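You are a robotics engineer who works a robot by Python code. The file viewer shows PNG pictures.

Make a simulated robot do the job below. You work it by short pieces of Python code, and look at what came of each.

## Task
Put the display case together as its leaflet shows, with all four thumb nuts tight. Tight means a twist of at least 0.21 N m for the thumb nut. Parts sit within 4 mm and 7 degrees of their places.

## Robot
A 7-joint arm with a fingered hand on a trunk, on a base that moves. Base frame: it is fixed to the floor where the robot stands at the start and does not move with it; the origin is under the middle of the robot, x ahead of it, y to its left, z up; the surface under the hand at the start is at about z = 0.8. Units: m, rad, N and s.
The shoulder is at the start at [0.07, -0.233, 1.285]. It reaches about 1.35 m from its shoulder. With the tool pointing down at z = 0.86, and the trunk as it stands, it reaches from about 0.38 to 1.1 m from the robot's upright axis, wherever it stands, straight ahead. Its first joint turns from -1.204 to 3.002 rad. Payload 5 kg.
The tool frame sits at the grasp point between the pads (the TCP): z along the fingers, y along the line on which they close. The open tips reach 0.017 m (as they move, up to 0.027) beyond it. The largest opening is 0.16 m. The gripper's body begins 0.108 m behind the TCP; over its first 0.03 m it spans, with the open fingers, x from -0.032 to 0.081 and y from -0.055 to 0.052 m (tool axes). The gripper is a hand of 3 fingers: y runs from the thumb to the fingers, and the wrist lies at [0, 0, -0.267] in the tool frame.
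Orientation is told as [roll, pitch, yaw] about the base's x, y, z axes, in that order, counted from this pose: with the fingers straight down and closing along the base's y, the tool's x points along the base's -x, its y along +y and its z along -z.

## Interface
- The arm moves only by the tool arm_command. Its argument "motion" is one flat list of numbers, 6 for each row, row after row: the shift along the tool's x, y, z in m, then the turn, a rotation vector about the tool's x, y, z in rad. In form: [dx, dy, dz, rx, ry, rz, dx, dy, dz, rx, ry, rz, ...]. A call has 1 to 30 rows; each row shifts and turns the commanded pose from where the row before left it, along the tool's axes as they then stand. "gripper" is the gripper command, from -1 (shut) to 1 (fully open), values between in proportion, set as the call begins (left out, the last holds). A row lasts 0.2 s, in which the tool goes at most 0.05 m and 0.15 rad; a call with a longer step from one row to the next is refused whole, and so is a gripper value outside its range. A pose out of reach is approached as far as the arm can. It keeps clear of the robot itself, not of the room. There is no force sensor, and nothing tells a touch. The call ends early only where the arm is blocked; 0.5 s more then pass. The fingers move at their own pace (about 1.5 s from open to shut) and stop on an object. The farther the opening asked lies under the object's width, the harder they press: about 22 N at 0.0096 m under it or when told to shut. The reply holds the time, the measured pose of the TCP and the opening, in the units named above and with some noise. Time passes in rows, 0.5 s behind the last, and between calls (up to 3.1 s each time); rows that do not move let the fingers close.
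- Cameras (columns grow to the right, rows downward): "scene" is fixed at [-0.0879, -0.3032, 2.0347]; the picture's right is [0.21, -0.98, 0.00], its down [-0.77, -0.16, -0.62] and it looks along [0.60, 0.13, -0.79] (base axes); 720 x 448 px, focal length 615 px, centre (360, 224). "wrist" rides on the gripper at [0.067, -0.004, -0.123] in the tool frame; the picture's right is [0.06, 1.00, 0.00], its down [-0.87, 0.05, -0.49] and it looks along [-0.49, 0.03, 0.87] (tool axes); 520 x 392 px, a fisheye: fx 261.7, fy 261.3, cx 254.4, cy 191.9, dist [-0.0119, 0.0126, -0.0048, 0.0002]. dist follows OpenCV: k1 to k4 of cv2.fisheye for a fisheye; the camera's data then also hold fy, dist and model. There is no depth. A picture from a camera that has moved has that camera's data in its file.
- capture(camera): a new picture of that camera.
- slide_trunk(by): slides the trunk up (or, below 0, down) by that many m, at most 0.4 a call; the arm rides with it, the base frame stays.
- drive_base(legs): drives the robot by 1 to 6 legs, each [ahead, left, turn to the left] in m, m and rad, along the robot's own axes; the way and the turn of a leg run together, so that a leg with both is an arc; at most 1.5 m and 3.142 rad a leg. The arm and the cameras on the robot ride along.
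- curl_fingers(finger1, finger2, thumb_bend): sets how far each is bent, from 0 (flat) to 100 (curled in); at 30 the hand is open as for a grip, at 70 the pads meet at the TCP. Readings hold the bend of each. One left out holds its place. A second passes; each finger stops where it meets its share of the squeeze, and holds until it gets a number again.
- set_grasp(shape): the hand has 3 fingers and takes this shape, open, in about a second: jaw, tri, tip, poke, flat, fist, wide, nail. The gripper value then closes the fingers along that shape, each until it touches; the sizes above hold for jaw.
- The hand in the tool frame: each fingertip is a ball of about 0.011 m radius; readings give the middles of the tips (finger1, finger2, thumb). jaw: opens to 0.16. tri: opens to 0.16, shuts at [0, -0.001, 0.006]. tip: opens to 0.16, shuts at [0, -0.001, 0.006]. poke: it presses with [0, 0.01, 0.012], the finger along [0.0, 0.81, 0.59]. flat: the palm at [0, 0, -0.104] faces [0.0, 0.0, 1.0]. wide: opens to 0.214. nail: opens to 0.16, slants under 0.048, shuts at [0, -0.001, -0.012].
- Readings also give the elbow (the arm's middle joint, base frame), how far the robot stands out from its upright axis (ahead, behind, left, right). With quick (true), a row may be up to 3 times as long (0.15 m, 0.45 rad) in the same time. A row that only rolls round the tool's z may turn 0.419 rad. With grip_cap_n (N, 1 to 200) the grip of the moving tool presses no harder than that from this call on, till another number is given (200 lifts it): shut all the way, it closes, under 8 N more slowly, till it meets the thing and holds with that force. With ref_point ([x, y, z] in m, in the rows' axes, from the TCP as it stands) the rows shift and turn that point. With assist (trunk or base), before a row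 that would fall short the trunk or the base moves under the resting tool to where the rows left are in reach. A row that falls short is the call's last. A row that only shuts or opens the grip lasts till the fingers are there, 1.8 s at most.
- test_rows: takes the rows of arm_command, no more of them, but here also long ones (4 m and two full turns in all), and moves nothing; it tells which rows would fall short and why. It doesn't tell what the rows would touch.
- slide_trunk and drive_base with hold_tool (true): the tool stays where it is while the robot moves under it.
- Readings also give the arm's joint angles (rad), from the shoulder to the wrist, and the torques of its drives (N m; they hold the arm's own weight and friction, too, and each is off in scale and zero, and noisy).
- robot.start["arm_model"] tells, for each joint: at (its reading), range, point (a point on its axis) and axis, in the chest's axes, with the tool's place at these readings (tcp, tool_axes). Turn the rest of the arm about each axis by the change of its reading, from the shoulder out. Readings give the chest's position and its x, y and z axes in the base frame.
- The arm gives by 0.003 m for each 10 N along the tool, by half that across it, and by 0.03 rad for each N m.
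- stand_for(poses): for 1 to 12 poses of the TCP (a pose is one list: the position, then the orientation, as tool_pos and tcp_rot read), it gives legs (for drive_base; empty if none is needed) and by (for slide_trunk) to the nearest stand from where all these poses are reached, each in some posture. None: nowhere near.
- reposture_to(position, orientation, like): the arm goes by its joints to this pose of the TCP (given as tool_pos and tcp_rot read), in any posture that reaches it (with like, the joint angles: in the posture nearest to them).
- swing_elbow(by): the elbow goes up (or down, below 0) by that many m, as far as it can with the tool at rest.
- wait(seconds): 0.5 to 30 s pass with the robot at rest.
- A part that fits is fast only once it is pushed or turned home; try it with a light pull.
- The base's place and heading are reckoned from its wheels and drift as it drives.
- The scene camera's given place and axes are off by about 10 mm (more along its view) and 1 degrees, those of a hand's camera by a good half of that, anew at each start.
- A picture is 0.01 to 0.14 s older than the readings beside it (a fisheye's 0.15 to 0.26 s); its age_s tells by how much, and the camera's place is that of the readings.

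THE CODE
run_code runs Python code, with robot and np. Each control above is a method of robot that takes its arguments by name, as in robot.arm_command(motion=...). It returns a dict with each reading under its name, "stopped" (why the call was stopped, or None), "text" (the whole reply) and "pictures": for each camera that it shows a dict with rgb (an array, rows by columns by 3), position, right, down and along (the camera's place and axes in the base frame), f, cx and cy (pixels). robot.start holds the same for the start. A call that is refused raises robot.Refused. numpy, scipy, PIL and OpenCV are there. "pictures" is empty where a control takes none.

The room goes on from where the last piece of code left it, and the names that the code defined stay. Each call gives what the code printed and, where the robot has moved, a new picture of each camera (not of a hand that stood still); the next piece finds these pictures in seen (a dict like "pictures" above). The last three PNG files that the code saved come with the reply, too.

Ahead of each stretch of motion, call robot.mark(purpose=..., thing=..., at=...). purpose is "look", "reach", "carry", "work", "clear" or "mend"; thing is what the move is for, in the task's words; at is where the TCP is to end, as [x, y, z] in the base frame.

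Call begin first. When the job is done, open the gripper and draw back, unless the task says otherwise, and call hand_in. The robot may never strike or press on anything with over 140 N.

Request:
begin()

```text
The code runs in /workdir/runs/start0.
t: 0.0
tool_pos: [0.6149, -0.5137, 1.1115]
tcp_rot: [0.0, 0.001, -0.001]
gripper_width: 0.1596
shape: jaw
bend: [30.0, 30.0, 30.0]
fingertips: [[0.0145, 0.0894, 0.0073], [-0.0147, 0.0903, 0.0068], [0.0001, -0.0922, 0.0045]]
joint angles: [-0.384, 2.187, 0.361, 2.03, -1.218, 0.456, 0.773]
joint torques: [23.66, 46.05, 15.89, -9.02, 0.01, 0.14, 0.14]
elbow: [0.2289, -0.684, 1.583]
trunk travel left (down, up): [-0.675, 0.265]
robot x, y, heading: [0.0038, 0.0003, -0.002]
stands out: [0.677, 0.28, 0.28, 0.794]
chest position: [0.0045, -0.0071, 1.2843]
chest axes: [[1.0, 0.0, -0.003], [0.0, 1.0, 0.0054], [0.003, -0.0054, 1.0]]
at 0 s; pictures: scene, wrist
```

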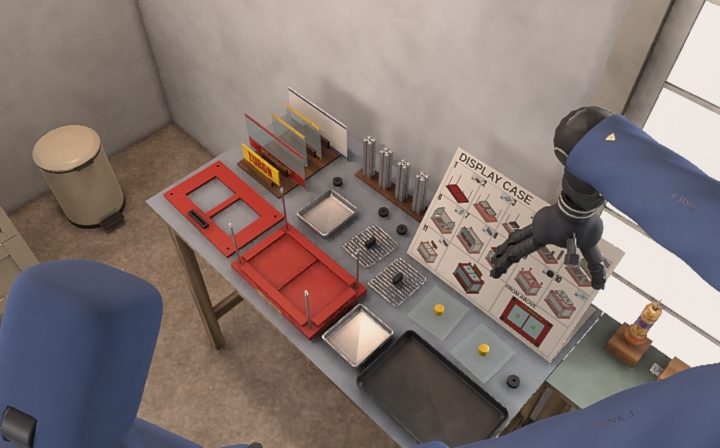

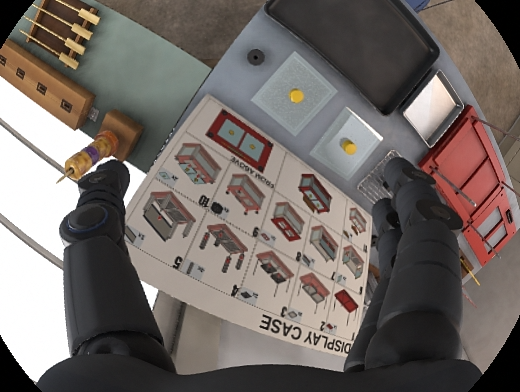

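```python
import numpy as np, cv2
from PIL import Image
print(robot.start.keys())
for k,v in robot.start.items():
    if k not in('pictures',): print(k, v)
P=robot.start['pictures']
for c in P: print(c,{k:v for k,v in P[c].items() if k!='rgb'})
def crop(img,box,s,name):
    im=Image.fromarray(img).crop(box); im=im.resize((int(im.width*s),int(im.height*s)),Image.LANCZOS); im.save(name); return im
crop(P['scene']['rgb'],(400,135,630,370),5,'a.png')
crop(P['scene']['rgb'],(140,70,450,380),4,'b.png')
im=Image.fromarray(P['wrist']['rgb']).rotate(180).crop((130,20,410,310)); im.resize((280*4,290*4),Image.LANCZOS).save('c.png')
```

```text
dict_keys(['stopped', 'text', 't', 'tool_pos', 'tcp_rot', 'gripper_width', 'shape', 'bend', 'fingertips', 'joint angles', 'joint torques', 'elbow', 'trunk travel left (down, up)', 'robot x, y, heading', 'stands out', 'chest position', 'chest axes', 'pictures', 'arm_model'])
stopped None
text t: 0.0
tool_pos: [0.6149, -0.5137, 1.1115]
tcp_rot: [0.0, 0.001, -0.001]
gripper_width: 0.1596
shape: jaw
bend: [30.0, 30.0, 30.0]
fingertips: [[0.0145, 0.0894, 0.0073], [-0.0147, 0.0903, 0.0068], [0.0001, -0.0922, 0.0045]]
joint angles: [-0.384, 2.187, 0.361, 2.03, -1.218, 0.456, 0.773]
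joint torques: [23.66, 46.05, 15.89, -9.02, 0.01, 0.14, 0.14]
elbow: [0.2289, -0.684, 1.583]
trunk travel left (down, up): [-0.675, 0.265]
robot x, y, heading: [0.0038, 0.0003, -0.002]
stands out: [0.677, 0.28, 0.28, 0.794]
chest position: [0.0045, -0.0071, 1.2843]
chest axes: [[1.0, 0.0, -0.003], [0.0, 1.0, 0.0054], [0.003, -0.0054, 1.0]]
t 0.0
tool_pos [0.6149, -0.5137, 1.1115]
tcp_rot [0.0, 0.001, -0.001]
gripper_width 0.1596
shape jaw
bend [30.0, 30.0, 30.0]
fingertips [[0.0145, 0.0894, 0.0073], [-0.0147, 0.0903, 0.0068], [0.0001, -0.0922, 0.0045]]
joint angles [-0.384, 2.187, 0.361, 2.03, -1.218, 0.456, 0.773]
joint torques [23.66, 46.05, 15.89, -9.02, 0.01, 0.14, 0.14]
elbow [0.2289, -0.684, 1.583]
trunk travel left (down, up) [-0.675, 0.265]
robot x, y, heading [0.0038, 0.0003, -0.002]
stands out [0.677, 0.28, 0.28, 0.794]
chest position [0.0045, -0.0071, 1.2843]
chest axes [[1.0, 0.0, -0.003], [0.0, 1.0, 0.0054], [0.003, -0.0054, 1.0]]
arm_model {'at': [-0.38327, 2.18725, 0.36198, 2.02999, -1.21841, 0.45571, 0.77353], 'range': [[-1.15192, 2.96706], [-0.40143, 2.56563], [-2.56563, 2.56563], [0.03491, 2.51327], [-1.46608, 1.46608], [-2.00713, 2.00713], [-3.00197, 3.00197]], 'point': [[0.0661, -0.1384, 0.0015], [0.0661, -0.2263, 0.002], [0.1023, -0.3633, 0.0931], [0.2235, -0.6752, 0.3029], [0.5776, -0.4687, 0.1877], [0.607, -0.4992, 0.1035], [0.6073, -0.4998, 0.0485]], 'axis': [[0.0, -1.0, 0.0054], [-0.9285, 0.002, 0.3712], [0.2146, -0.813, 0.5412], [-0.0455, 0.5452, 0.8371], [0.6248, -0.6382, 0.4497], [0.7158, 0.6983, -0.0035], [0.005, -0.0101, -0.9999]], 'slides': [False, False, False, False, False, False, False], 'tcp': [0.6083, -0.5019, -0.1632], 'tool_axes': [[-1.0, 0.0005, -0.005], [0.0006, 0.9999, -0.0101], [0.005, -0.0101, -0.9999]]}
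scene {'position': array([-0.0879, -0.3032,  2.0347]), 'right': array([ 0.2066, -0.9784,  0.    ]), 'down': array([-0.7706, -0.1627, -0.6163]), 'along': array([ 0.603 ,  0.1273, -0.7875]), 'f': 615.4, 'cx': 360.0, 'cy': 224.0, 'age_s': 0.1}
wrist {'position': array([ 0.5482, -0.5184,  1.234 ]), 'right': array([-0.062 ,  0.9981,  0.0022]), 'down': array([0.8694, 0.053 , 0.4913]), 'along': array([ 0.4902,  0.0324, -0.871 ]), 'f': 261.7, 'cx': 254.4, 'cy': 191.9, 'fy': 261.3, 'dist': array([-0.0119,  0.0126, -0.0048,  0.0002]), 'model': 'fisheye', 'age_s': 0.198}
at 0 s; pictures: a.png, b.png, c.png
```

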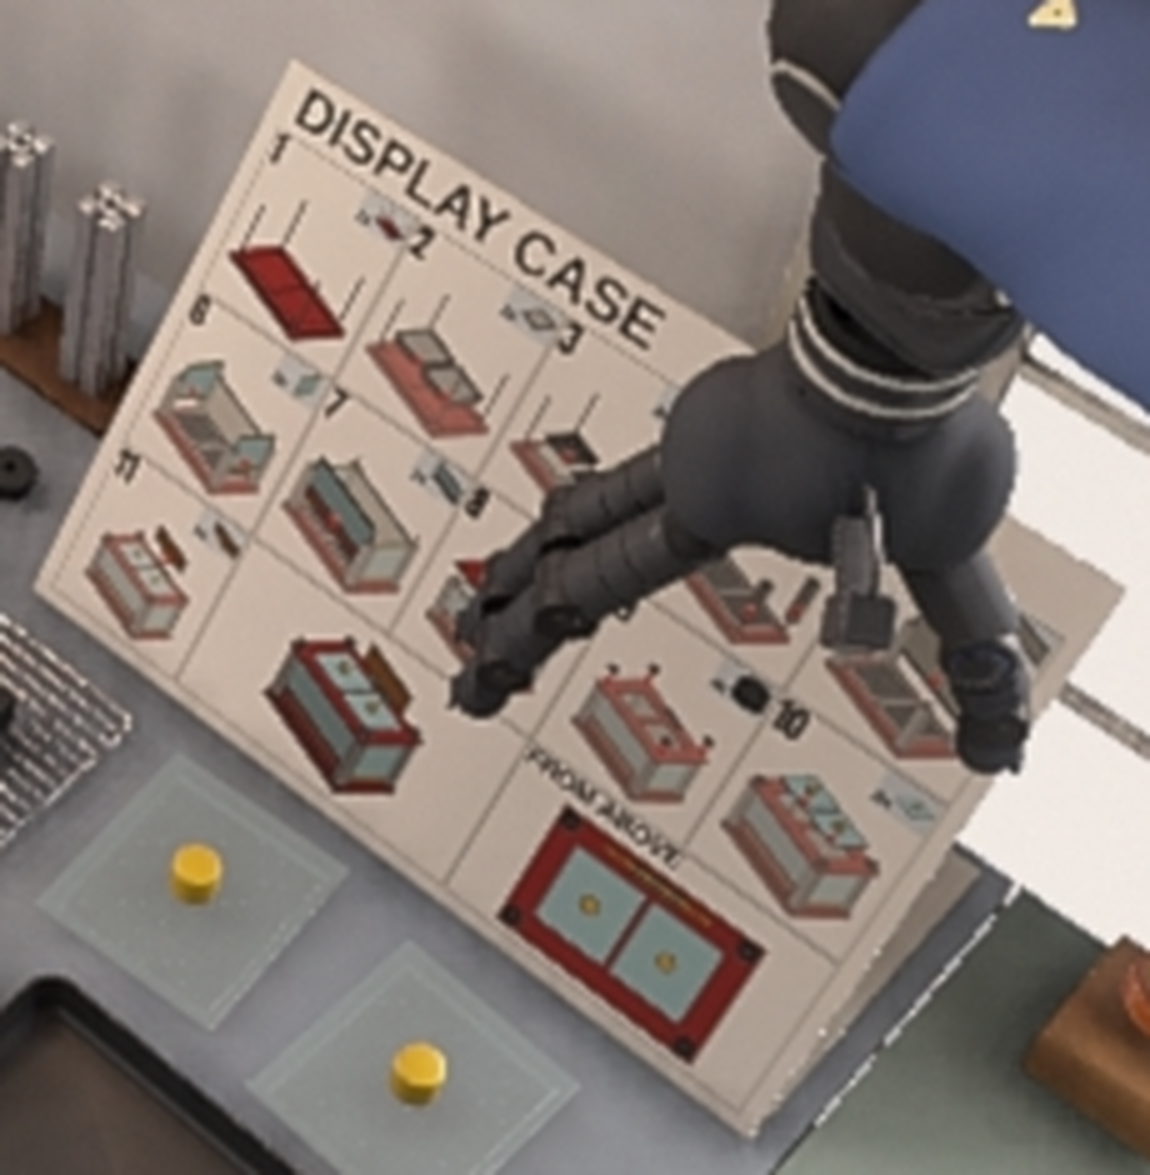

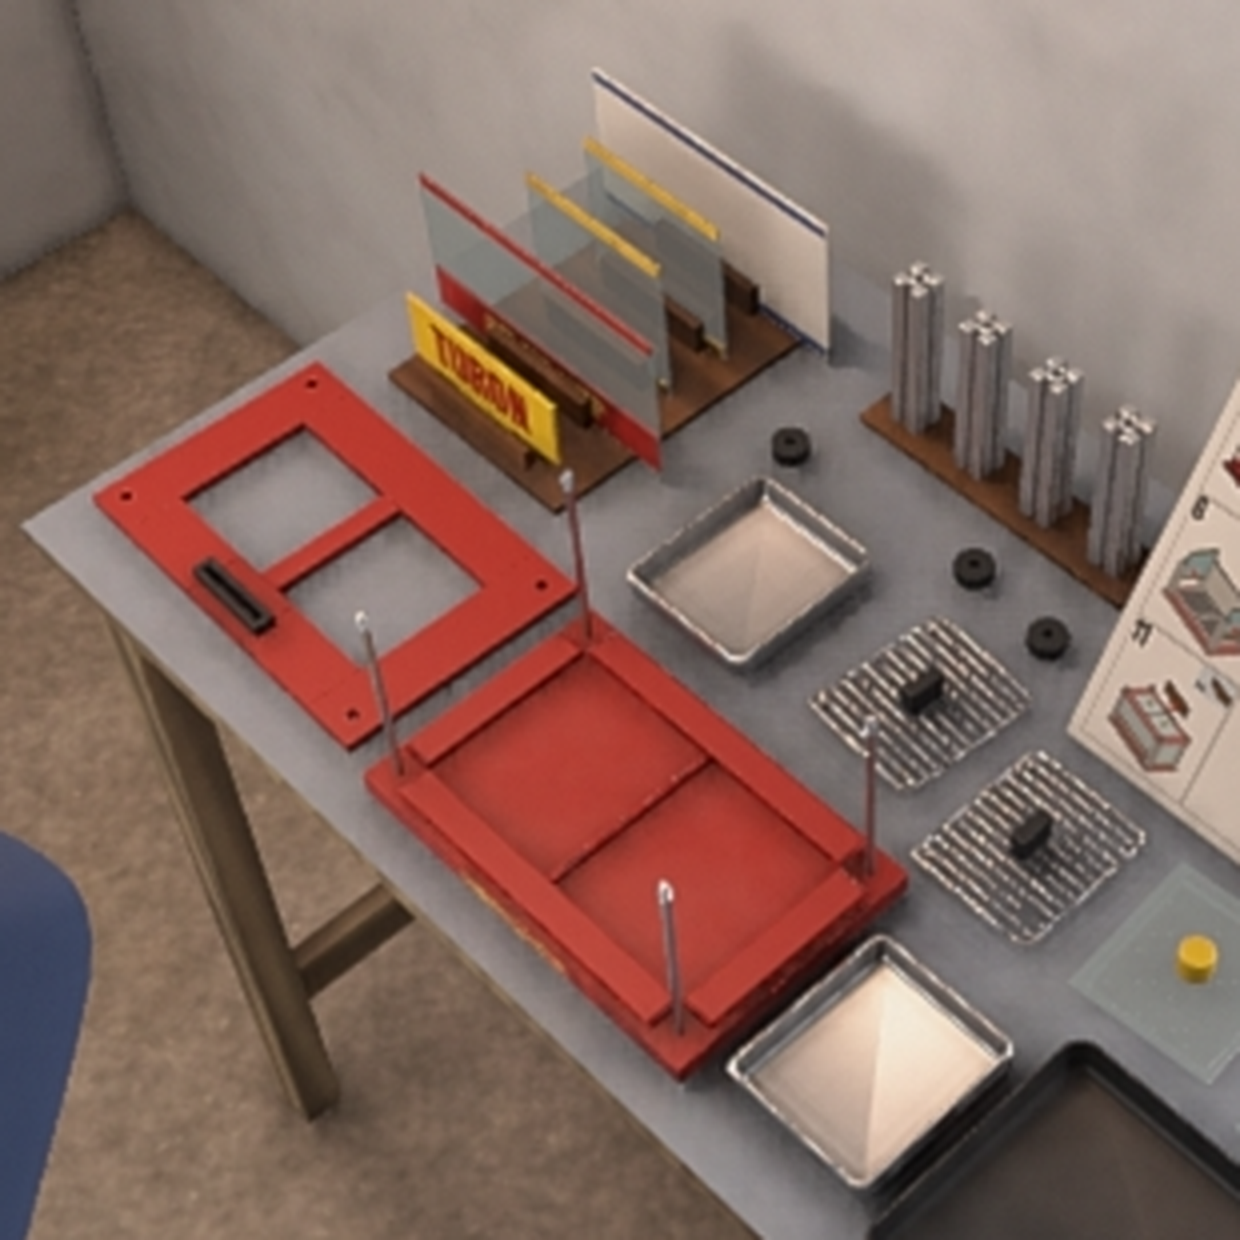

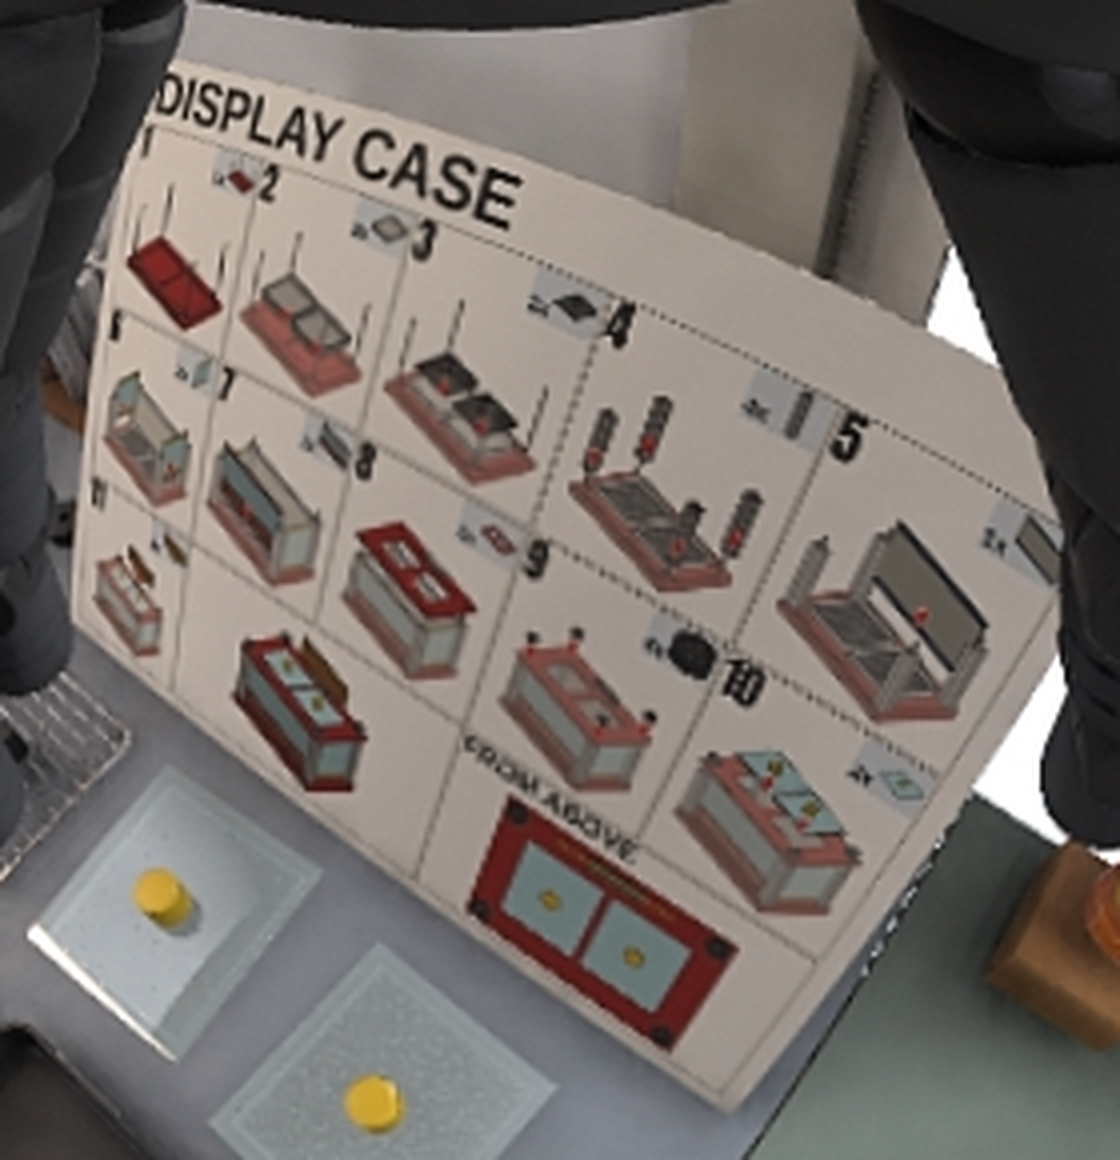

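```python
import time
from scipy.spatial.transform import Rotation as Rot
def camR(c): return np.array([c['right'],c['down'],c['along']],float)
def proj(c,X):
    X=np.asarray(X,float); q=(X-np.asarray(c['position']))@camR(c).T
    if c.get('model')=='fisheye':
        r=np.hypot(q[...,0],q[...,1]); th=np.arctan2(r,q[...,2]); k=c['dist']
        td=th*(1+k[0]*th**2+k[1]*th**4+k[2]*th**6+k[3]*th**8); s=td/np.maximum(r,1e-12)
        return np.stack([c['cx']+c['f']*q[...,0]*s,c['cy']+c['fy']*q[...,1]*s],-1)
    return np.stack([c['cx']+c['f']*q[...,0]/q[...,2],c['cy']+c['f']*q[...,1]/q[...,2]],-1)
def ray(c,uv):
    uv=np.asarray(uv,float)
    x=(uv[...,0]-c['cx'])/c['f']; y=(uv[...,1]-c['cy'])/c.get('fy',c['f'])
    if c.get('model')=='fisheye':
        td=np.hypot(x,y); th=td.copy(); k=c['dist']
        for _ in range(12): th=td/(1+k[0]*th**2+k[1]*th**4+k[2]*th**6+k[3]*th**8)
        s=np.sin(th)/np.maximum(td,1e-12); q=np.stack([x*s,y*s,np.cos(th)],-1)
    else:
        q=np.stack([x,y,np.ones_like(x)],-1); q/=np.linalg.norm(q,axis=-1,keepdims=True)
    return q@camR(c)
def hit(c,uv,z):
    d=ray(c,uv); p=np.asarray(c['position']); return p+d*((z-p[2])/d[...,2])[...,None]
def avg(cam,n=6):
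    fs=[]
    for i in range(n):
        r=robot.capture(camera=cam); c=r['pictures'][cam]; fs.append(c['rgb'].astype(np.float32))
    c=dict(c); c['rgb']=np.clip(np.mean(fs,0),0,255).astype(np.uint8); c['fr']=fs
    return c
r=robot.capture(camera='scene'); print(r.keys(), r['text'])
S0=avg('scene',8); W0=avg('wrist',8)
print(np.std(S0['fr'],0).mean(), np.std(W0['fr'],0).mean())
print({k:v for k,v in W0.items() if k not in('rgb','fr')})
def ortho(c,z,x0,x1,y0,y1,res=0.001,grid=0.05):
    # image: up = +x, left = +y
    xs=np.arange(x1,x0,-res); ys=np.arange(y1,y0,-res)
    X,Y=np.meshgrid(xs,ys,indexing='ij'); uv=proj(c,np.stack([X,Y,np.full_like(X,z)],-1)).astype(np.float32)
    im=cv2.remap(c['rgb'],uv[...,0],uv[...,1],cv2.INTER_CUBIC)
    if grid:
        for x in np.arange(np.ceil(x0/grid)*grid,x1,grid):
            i=int(round((x1-x)/res)); cv2.line(im,(0,i),(8,i),(0,255,0),1); cv2.putText(im,'%.2f'%x,(9,i+4),0,0.4,(0,255,0),1)
            for y in np.arange(np.ceil(y0/grid)*grid,y1,grid):
                j=int(round((y1-y)/res)); cv2.drawMarker(im,(j,i),(0,255,0),cv2.MARKER_CROSS,5,1)
        for y in np.arange(np.ceil(y0/grid)*grid,y1,grid):
            j=int(round((y1-y)/res)); cv2.putText(im,'%.2f'%y,(j-16,12),0,0.4,(0,255,0),1)
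    return im
Image.fromarray(ortho(S0,0.8,0.2,1.15,-0.8,0.5,0.001)).save('a.png')
Image.fromarray(ortho(W0,0.8,0.2,1.15,-0.8,0.5,0.001)).save('b.png')
```

```text
dict_keys(['stopped', 'text', 'taken', 'pictures']) taken
0.69079083 4.8266063
{'position': array([ 0.5482, -0.5184,  1.234 ]), 'right': array([-0.062 ,  0.9981,  0.0022]), 'down': array([0.8694, 0.053 , 0.4913]), 'along': array([ 0.4902,  0.0324, -0.871 ]), 'f': 261.7, 'cx': 254.4, 'cy': 191.9, 'fy': 261.3, 'dist': array([-0.0119,  0.0126, -0.0048,  0.0002]), 'model': 'fisheye', 'age_s': 0.198}
at 0 s; pictures: a.png, b.png
```

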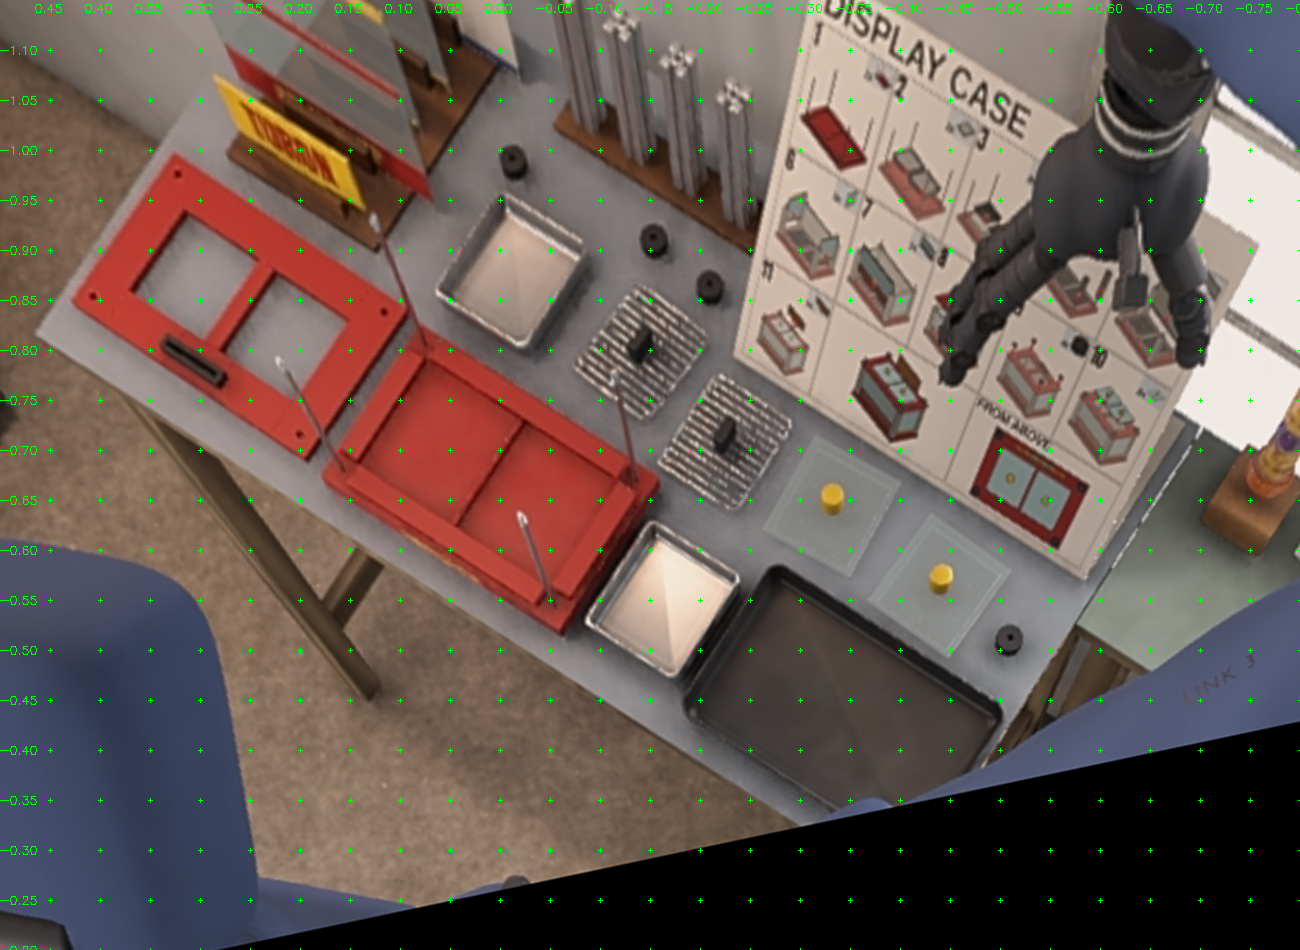

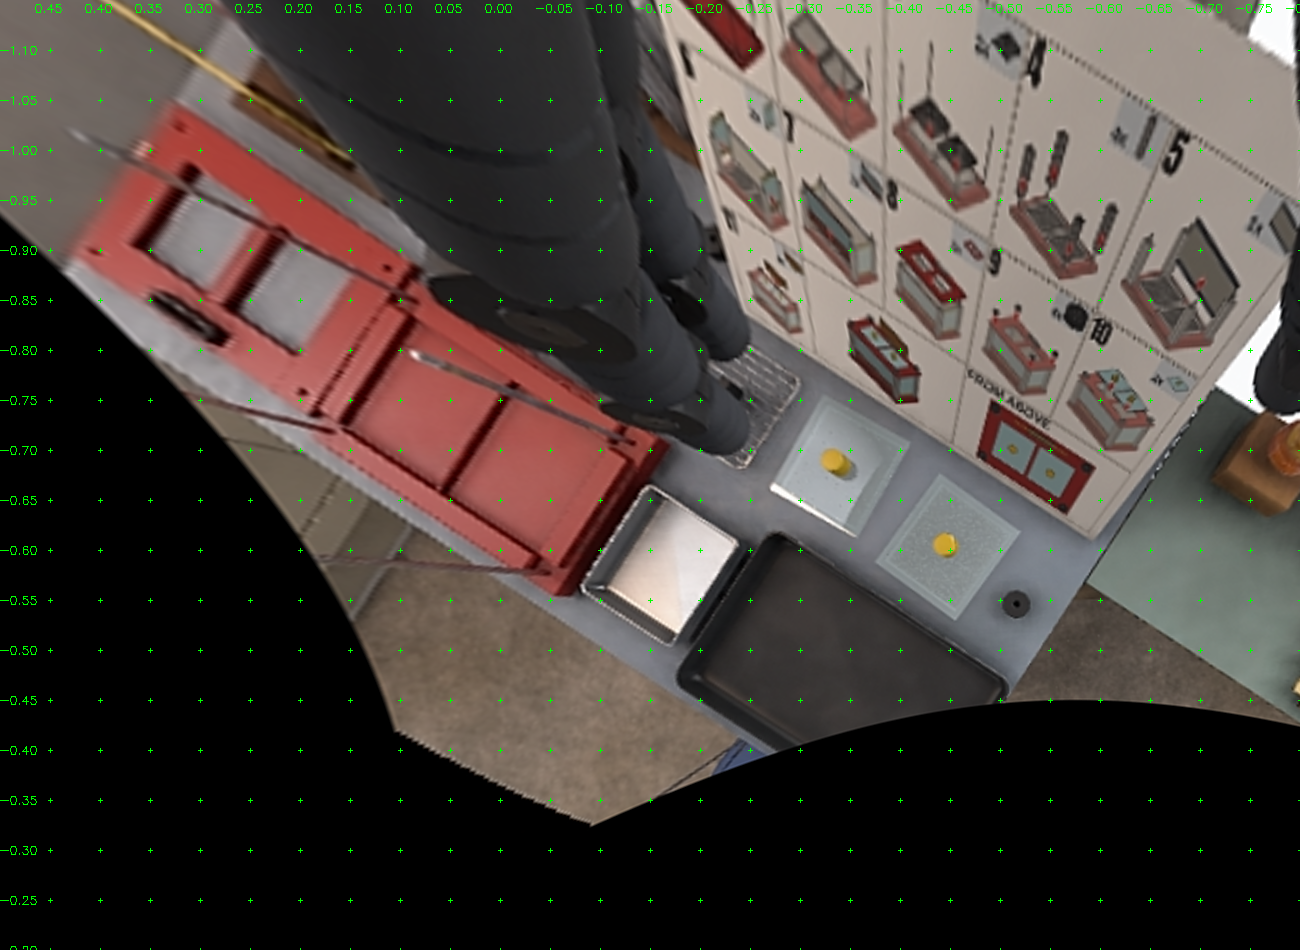

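```python
W0=avg('wrist',24)
def crop(img,box,s,name,rot=0,grid=0):
    im=Image.fromarray(img).crop(box); im=im.resize((int(im.width*s),int(im.height*s)),Image.BICUBIC)
    a=np.array(im)
    if grid:
        for x in range((box[0]//grid+1)*grid,box[2],grid):
            j=int((x-box[0]+0.5)*s); cv2.line(a,(j,0),(j,6),(0,255,0),1); cv2.putText(a,str(x),(j-12,18),0,0.4,(0,255,0),1)
            for y in range((box[1]//grid+1)*grid,box[3],grid):
                i=int((y-box[1]+0.5)*s); cv2.drawMarker(a,(j,i),(0,255,0),cv2.MARKER_CROSS,4,1)
        for y in range((box[1]//grid+1)*grid,box[3],grid):
            i=int((y-box[1]+0.5)*s); cv2.putText(a,str(y),(2,i+4),0,0.4,(0,255,0),1)
    im=Image.fromarray(a)
    if rot: im=im.rotate(rot,expand=True)
    im.save(name); return im
crop(W0['rgb'],(120,100,270,290),7,'a.png',180)
crop(W0['rgb'],(250,160,380,350),7,'b.png',180)
crop(S0['rgb'],(225,80,440,225),6,'c.png',0,10)
```

```text
at 0 s; pictures: a.png, b.png, c.png
```

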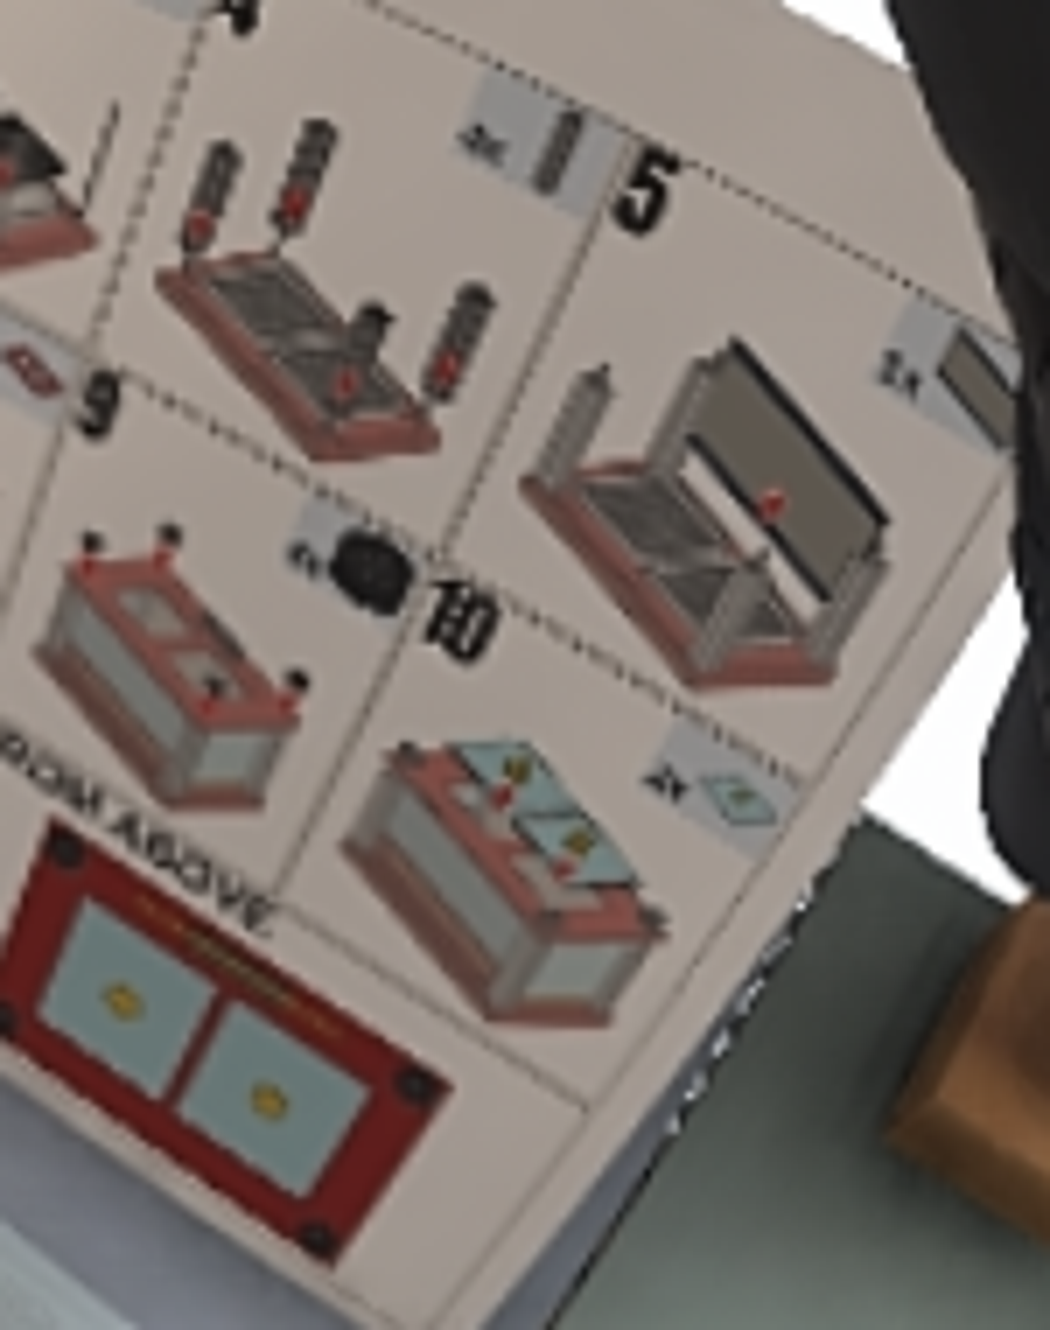

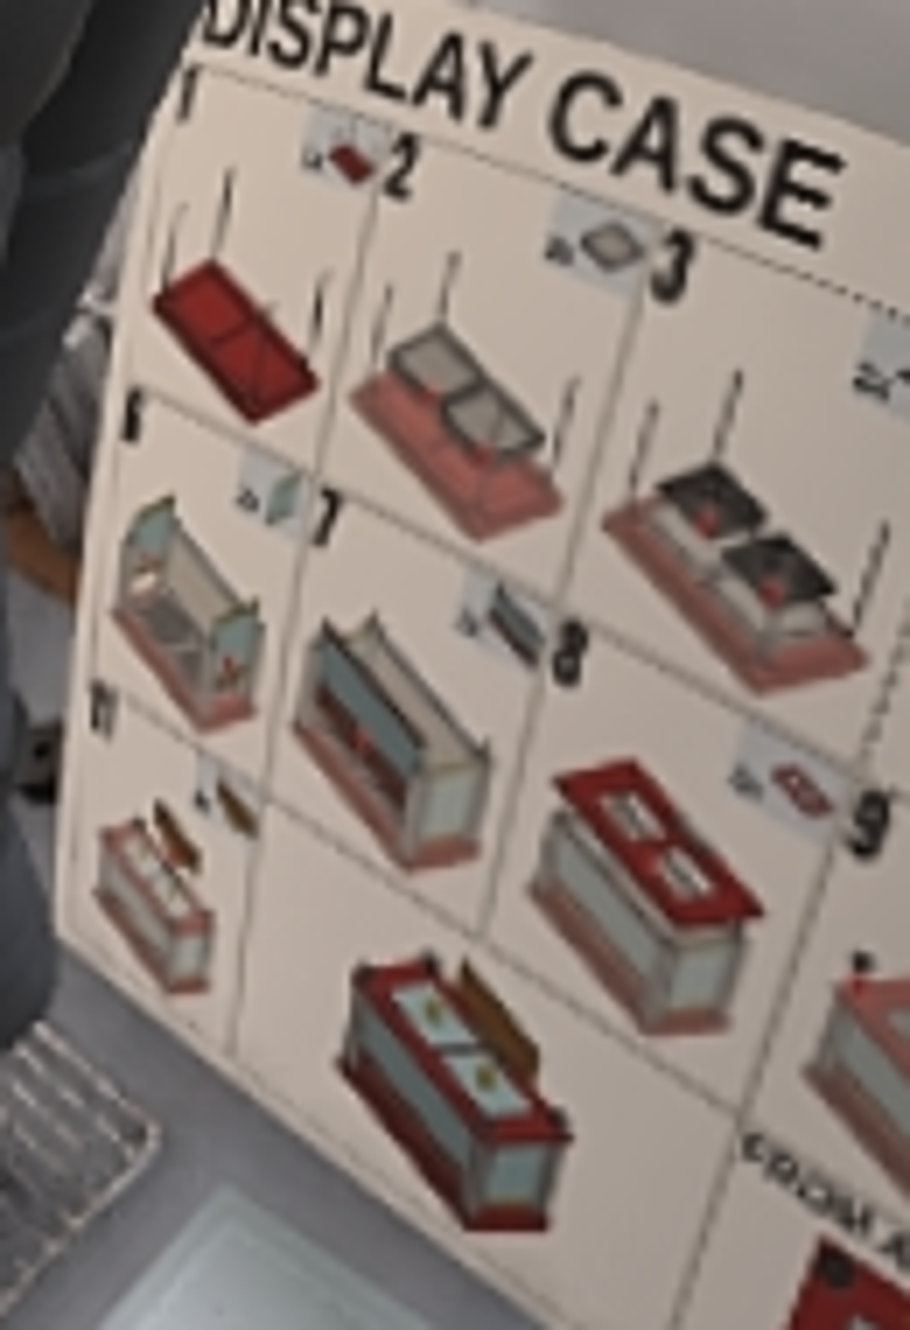

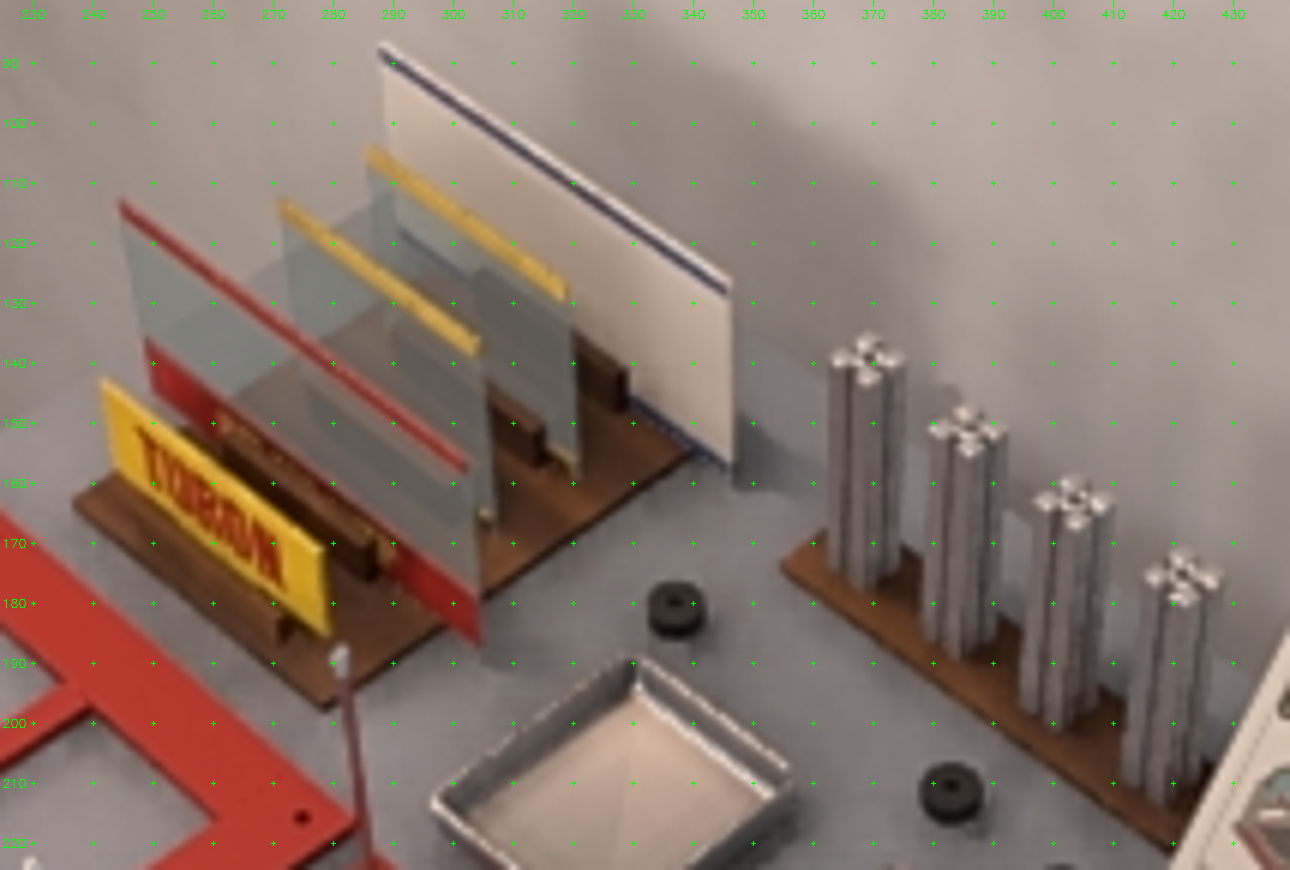

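```python
for n,uv in dict(bin=(95,222),cab=(30,262),leg=(222,345),corner=(172,122)).items(): print(n,hit(S0,uv,0.0).round(3))
def tri(obs):
    A=np.zeros((3,3));b=np.zeros(3)
    for c,uv in obs:
        d=ray(c,uv);M=np.eye(3)-np.outer(d,d);A+=M;b+=M@np.asarray(c['position'])
    X=np.linalg.solve(A,b); return X,[np.round(proj(c,X)-uv,1) for c,uv in obs]
AM=robot.start['arm_model']
q0=np.array(AM['at']);PT=np.array(AM['point']);AX=np.array(AM['axis']);AX/=np.linalg.norm(AX,axis=1,keepdims=True);RG=np.array(AM['range'])
def fk(q):
    R=np.eye(3);t=np.zeros(3);ps=[];ax=[]
    for i in range(7):
        ps.append(R@PT[i]+t);ax.append(R@AX[i])
        Ri=Rot.from_rotvec(AX[i]*(q[i]-q0[i])).as_matrix()
        t=t+R@(PT[i]-Ri@PT[i]);R=R@Ri
    return R@np.array(AM['tcp'])+t, R@np.array(AM['tool_axes']).T, np.array(ps),np.array(ax)
R0=np.diag([-1.,1,-1])
def rpy2R(rpy): return Rot.from_euler('xyz',rpy).as_matrix()@R0
def R2rpy(R): return Rot.from_matrix(R@R0.T).as_euler('xyz')
def ik(p,R,q,it=200,bias=0.05):
    q=np.array(q,float);qs=q.copy()
    for _ in range(it):
        pp,RR,ps,ax=fk(q);e=np.r_[p-pp,Rot.from_matrix(R@RR.T).as_rotvec()]
        J=np.vstack([np.cross(ax,pp-ps).T,ax.T]);Ji=J.T@np.linalg.inv(J@J.T+1e-4*np.eye(6))
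        mid=RG.mean(1);half=(RG[:,1]-RG[:,0])/2;g=-((q-mid)/half)**5
        dq=Ji@e+(np.eye(7)-Ji@J)@(bias*g);dq*=min(1,0.2/np.abs(dq).max());q=np.clip(q+dq,RG[:,0],RG[:,1])
    return q,np.linalg.norm(e)
print(np.linalg.norm(PT[3]-PT[1]),np.linalg.norm(PT[5]-PT[3]))
th=np.radians(-32.8)
def uv2xy(u,v): return np.array([u*np.cos(th)-v*np.sin(th),u*np.sin(th)+v*np.cos(th)])
keys=dict(rodFR=(0.49,0.25,0.96),rodFL=(0.49,0.49,0.96),rodFRh=(0.49,0.25,1.12),tray2=(0.55,0.16,0.82),back=(0.93,0.68,0.93),backh=(0.93,0.68,1.05),post=(0.91,0.3,0.93),top=(0.57,0.675,0.81),nut4=(0.7,-0.15,0.81))
for (ru,rv,hd,cz) in [(-0.04,0.6,th,1.285),(0.0,0.55,th,1.40),(0.03,0.5,th,1.40),(-0.1,0.5,0,1.35)]:
    print('stand',uv2xy(ru,rv).round(2),hd,cz)
    Rc=Rot.from_euler('z',hd).as_matrix();pc=np.r_[uv2xy(ru,rv),cz]
    for n,(u,v,z) in keys.items():
        p=np.r_[uv2xy(u,v),z];R=rpy2R([0,0,th+np.pi/2])
        q,e=ik(Rc.T@(p-pc),Rc.T@R,q0)
        print('  ',n,q.round(2),round(e,4),(Rc@fk(q)[2][3]+pc).round(2))
print(robot.stand_for(poses=[list(np.r_[uv2xy(u,v),z,0,0,th+np.pi/2]) for (u,v,z) in keys.values()]))
```

```text
bin [1.25  1.119 0.   ]
cab [1.008 1.279 0.   ]
leg [0.819 0.401 0.   ]
corner [1.894 1.042 0.   ]
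0.5628736803226813 0.4666997000213306
stand [0.29 0.53] -0.57246799465414 1.285
   rodFR [-0.68  2.28  0.44  2.35 -0.94  0.14 -0.36] 0.0 [ 0.22 -0.19  1.56]
   rodFL [-1.04  2.57  0.99  2.35 -1.05  0.13  0.14] 0.0414 [ 0.44 -0.17  1.52]
   rodFRh [-0.37  2.3   0.48  2.33 -1.07  0.47 -0.38] 0.0 [ 0.15 -0.13  1.64]
   tray2 [-0.91  2.27  0.31  2.09 -0.76  0.04 -0.61] 0.0 [ 0.26 -0.23  1.49]
   back [-1.15  2.57  1.02  1.3  -1.09  0.41 -0.35] 0.6293 [ 0.46 -0.18  1.47]
   backh [-1.15  2.57  1.12  1.24 -1.27  0.47 -0.44] 0.6012 [ 0.46 -0.18  1.47]
   post [-1.15  2.57  0.77  1.26 -1.04  0.51 -0.75] 0.1759 [ 0.45 -0.18  1.46]
   top [-1.15  2.57  1.    2.05 -0.97 -0.01  0.2 ] 0.4776 [ 0.46 -0.18  1.47]
   nut4 [-1.05  2.27  0.16  1.35 -0.62  0.51 -1.07] 0.0 [ 0.28 -0.24  1.44]
stand [0.3  0.46] -0.57246799465414 1.4
   rodFR [-0.97  2.38  0.47  2.39 -0.81 -0.12 -0.24] 0.0 [ 0.33 -0.28  1.61]
   rodFL [-1.15  2.57  0.94  2.36 -0.99 -0.11  0.26] 0.2288 [ 0.46 -0.24  1.58]
   rodFRh [-0.63  2.31  0.55  2.47 -0.97  0.2  -0.19] 0.0 [ 0.23 -0.24  1.71]
   tray2 [-1.15  2.38  0.31  2.1  -0.57 -0.14 -0.51] 0.0105 [ 0.36 -0.29  1.54]
   back [-1.15  2.57  0.96  1.41 -0.95  0.3  -0.2 ] 0.7114 [ 0.46 -0.24  1.58]
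   backh [-1.15  2.57  1.07  1.38 -1.1   0.37 -0.25] 0.6477 [ 0.46 -0.24  1.59]
   post [-1.15  2.57  0.7   1.4  -0.85  0.39 -0.56] 0.257 [ 0.46 -0.25  1.58]
   top [-1.15  2.57  0.92  2.08 -0.87 -0.19  0.3 ] 0.6811 [ 0.46 -0.24  1.58]
   nut4 [-1.15  2.31  0.11  1.45 -0.41  0.37 -0.91] 0.0508 [ 0.32 -0.31  1.53]
stand [0.3 0.4] -0.57246799465414 1.4
   rodFR [-1.03  2.46  0.56  2.46 -0.83 -0.18 -0.08] 0.0 [ 0.38 -0.32  1.61]
   rodFL [-1.15  2.57  1.01  2.39 -1.01 -0.13  0.41] 0.3419 [ 0.46 -0.3   1.59]
   rodFRh [-0.69  2.38  0.66  2.51 -0.96  0.18 -0.02] 0.0342 [ 0.27 -0.29  1.71]
   tray2 [-1.15  2.46  0.32  2.18 -0.55 -0.22 -0.4 ] 0.04 [ 0.4  -0.34  1.55]
   back [-1.15  2.57  1.    1.47 -0.96  0.26 -0.11] 0.7499 [ 0.46 -0.3   1.58]
   backh [-1.15  2.57  1.1   1.44 -1.11  0.34 -0.16] 0.687 [ 0.46 -0.3   1.59]
   post [-1.15  2.57  0.75  1.49 -0.87  0.33 -0.48] 0.2644 [ 0.46 -0.31  1.58]
   top [-1.15  2.57  0.97  2.13 -0.9  -0.23  0.42] 0.7668 [ 0.46 -0.3   1.58]
   nut4 [-1.15  2.27  0.17  1.59 -0.49  0.26 -0.91] 0.003 [ 0.29 -0.37  1.52]
stand [0.19 0.47] 0 1.35
   rodFR [ 0.01  2.02 -0.51  2.44 -0.91 -0.05 -0.26] 0.0 [ 0.28 -0.27  1.58]
   rodFL [-0.82  2.3   0.43  2.41 -0.87 -0.03  0.29] 0.0 [ 0.56 -0.16  1.6 ]
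   rodFRh [ 0.29  2.2  -0.43  2.48 -1.04  0.31 -0.24] 0.0 [ 0.19 -0.21  1.67]
   tray2 [ 0.03  1.84 -0.77  2.15 -0.8  -0.14 -0.58] 0.0 [ 0.28 -0.3   1.48]
   back [-1.15  2.57  0.57  1.16 -0.84  0.59 -0.23] 0.1855 [ 0.71 -0.04  1.52]
   backh [-1.15  2.57  0.71  1.13 -1.11  0.6  -0.38] 0.0988 [ 0.71 -0.04  1.53]
   post [-0.94  2.26  0.19  1.44 -0.74  0.49 -0.51] 0.0 [ 0.57 -0.18  1.54]
   top [-1.15  2.57  0.61  1.98 -0.73 -0.    0.32] 0.1302 [ 0.71 -0.04  1.52]
   nut4 [ 0.11  1.82 -1.03  1.46 -0.68  0.34 -1.1 ] 0.0 [ 0.26 -0.3   1.47]
{'stopped': None, 'text': 'legs: [[0.225, 0.525, 0.0]]\nby: 0.0', 'legs': [[0.225, 0.525, 0.0]], 'by': 0.0, 'pictures': {}}
at 0 s; pictures: scene, wrist
```

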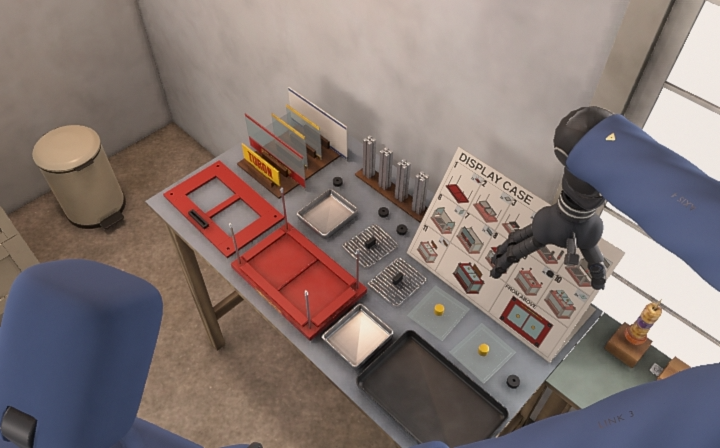

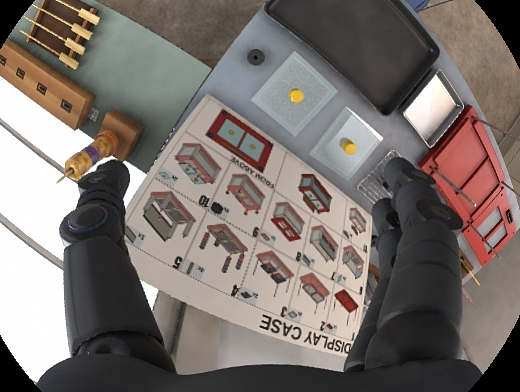

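```python
from scipy.optimize import least_squares
def ik2(p,R,q,w=0.01):
    mid=RG.mean(1);half=(RG[:,1]-RG[:,0])/2
    def f(q):
        pp,RR,_,_=fk(q); return np.r_[(p-pp)*3,Rot.from_matrix(R@RR.T).as_rotvec(),w*((q-mid)/half)**4]
    s=least_squares(f,np.clip(q,RG[:,0]+1e-3,RG[:,1]-1e-3),bounds=(RG[:,0],RG[:,1])); return s.x,np.linalg.norm(s.fun[:6])
for (x,y,hd,cz) in [(0.17,0.55,0,1.285),(0.15,0.50,0,1.285),(0.17,0.55,0,1.40)]:
    print('stand',x,y,hd,cz)
    Rc=Rot.from_euler('z',hd).as_matrix();pc=np.r_[x,y,cz]
    for n,(u,v,z) in keys.items():
        p=np.r_[uv2xy(u,v),z];R=rpy2R([0,0,th+np.pi/2])
        q,e=ik2(Rc.T@(p-pc),Rc.T@R,q0)
        print('  ',n,q.round(2),round(e,4),(Rc@fk(q)[2][3]+pc).round(2))
crop(S0['rgb'],(140,150,400,370),5,'a.png',0,10)
crop(S0['rgb'],(320,215,540,400),6,'b.png',0,10)
crop(W0['rgb'],(230,20,520,290),4.5,'c.png',0,10)
```

```text
stand 0.17 0.55 0 1.285
   rodFR [ 0.22  2.1  -0.62  2.33 -0.96  0.15 -0.42] 0.0001 [ 0.21 -0.17  1.55]
   rodFL [-0.57  2.17  0.32  2.36 -0.99  0.14  0.1 ] 0.0001 [ 0.44 -0.13  1.55]
   rodFRh [ 0.38  2.26 -0.47  2.31 -1.11  0.46 -0.45] 0.0001 [ 0.14 -0.12  1.62]
   tray2 [ 0.12  1.95 -0.81  2.06 -0.81  0.05 -0.67] 0.0 [ 0.24 -0.21  1.47]
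   back [-1.15  2.57  0.57  1.18 -0.89  0.58 -0.35] 0.1032 [0.69 0.04 1.46]
   backh [-1.15  2.57  0.82  1.01 -1.28  0.56 -0.6 ] 0.0543 [0.69 0.04 1.46]
   post [-0.92  2.26  0.18  1.26 -0.83  0.63 -0.66] 0.0001 [ 0.55 -0.1   1.48]
   top [-1.14  2.48  0.62  1.98 -0.83  0.08  0.18] 0.0002 [ 0.66 -0.    1.45]
   nut4 [-0.08  1.85 -0.84  1.27 -0.73  0.51 -1.18] 0.0 [ 0.27 -0.22  1.42]
stand 0.15 0.5 0 1.285
   rodFR [ 0.08  2.08 -0.44  2.38 -0.97  0.13 -0.29] 0.0001 [ 0.23 -0.22  1.55]
   rodFL [-0.69  2.24  0.47  2.35 -0.98  0.14  0.21] 0.0001 [ 0.47 -0.15  1.55]
   rodFRh [ 0.29  2.24 -0.33  2.36 -1.1   0.46 -0.31] 0.0001 [ 0.15 -0.17  1.62]
   tray2 [-0.01  1.93 -0.65  2.12 -0.83  0.   -0.57] 0.0 [ 0.25 -0.26  1.47]
   back [-1.15  2.57  0.64  1.23 -0.89  0.52 -0.29] 0.1612 [ 0.67 -0.01  1.46]
   backh [-1.15  2.57  0.88  1.08 -1.25  0.51 -0.51] 0.1085 [ 0.67 -0.01  1.47]
   post [-0.93  2.29  0.24  1.3  -0.85  0.6  -0.6 ] 0.0001 [ 0.54 -0.14  1.49]
   top [-1.15  2.57  0.64  1.95 -0.81  0.1   0.24] 0.0125 [ 0.67 -0.01  1.46]
   nut4 [-0.03  1.88 -0.84  1.41 -0.74  0.44 -1.11] 0.0 [ 0.25 -0.27  1.43]
stand 0.17 0.55 0 1.4
   rodFR [ 0.03  1.96 -0.64  2.27 -0.87 -0.04 -0.46] 0.0001 [ 0.26 -0.2   1.6 ]
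   rodFL [-0.84  2.2   0.31  2.3  -0.84 -0.06  0.07] 0.0001 [ 0.51 -0.12  1.61]
   rodFRh [ 0.28  2.15 -0.59  2.33 -1.01  0.24 -0.42] 0.0001 [ 0.19 -0.16  1.69]
   tray2 [-0.01  1.77 -0.78  1.95 -0.76 -0.07 -0.73] 0.0 [ 0.26 -0.23  1.49]
   back [-1.15  2.57  0.38  1.32 -0.56  0.49 -0.15] 0.2282 [0.69 0.03 1.57]
   backh [-1.15  2.57  0.58  1.17 -0.91  0.58 -0.36] 0.0996 [0.69 0.04 1.57]
   post [-1.1   2.29  0.14  1.23 -0.59  0.61 -0.53] 0.0002 [ 0.59 -0.09  1.54]
   top [-1.15  2.57  0.36  1.96 -0.49  0.02  0.17] 0.1513 [0.69 0.03 1.57]
   nut4 [-0.09  1.64 -0.73  1.13 -0.83  0.39 -1.32] 0.0 [ 0.27 -0.24  1.41]
at 0 s; pictures: a.png, b.png, c.png
```

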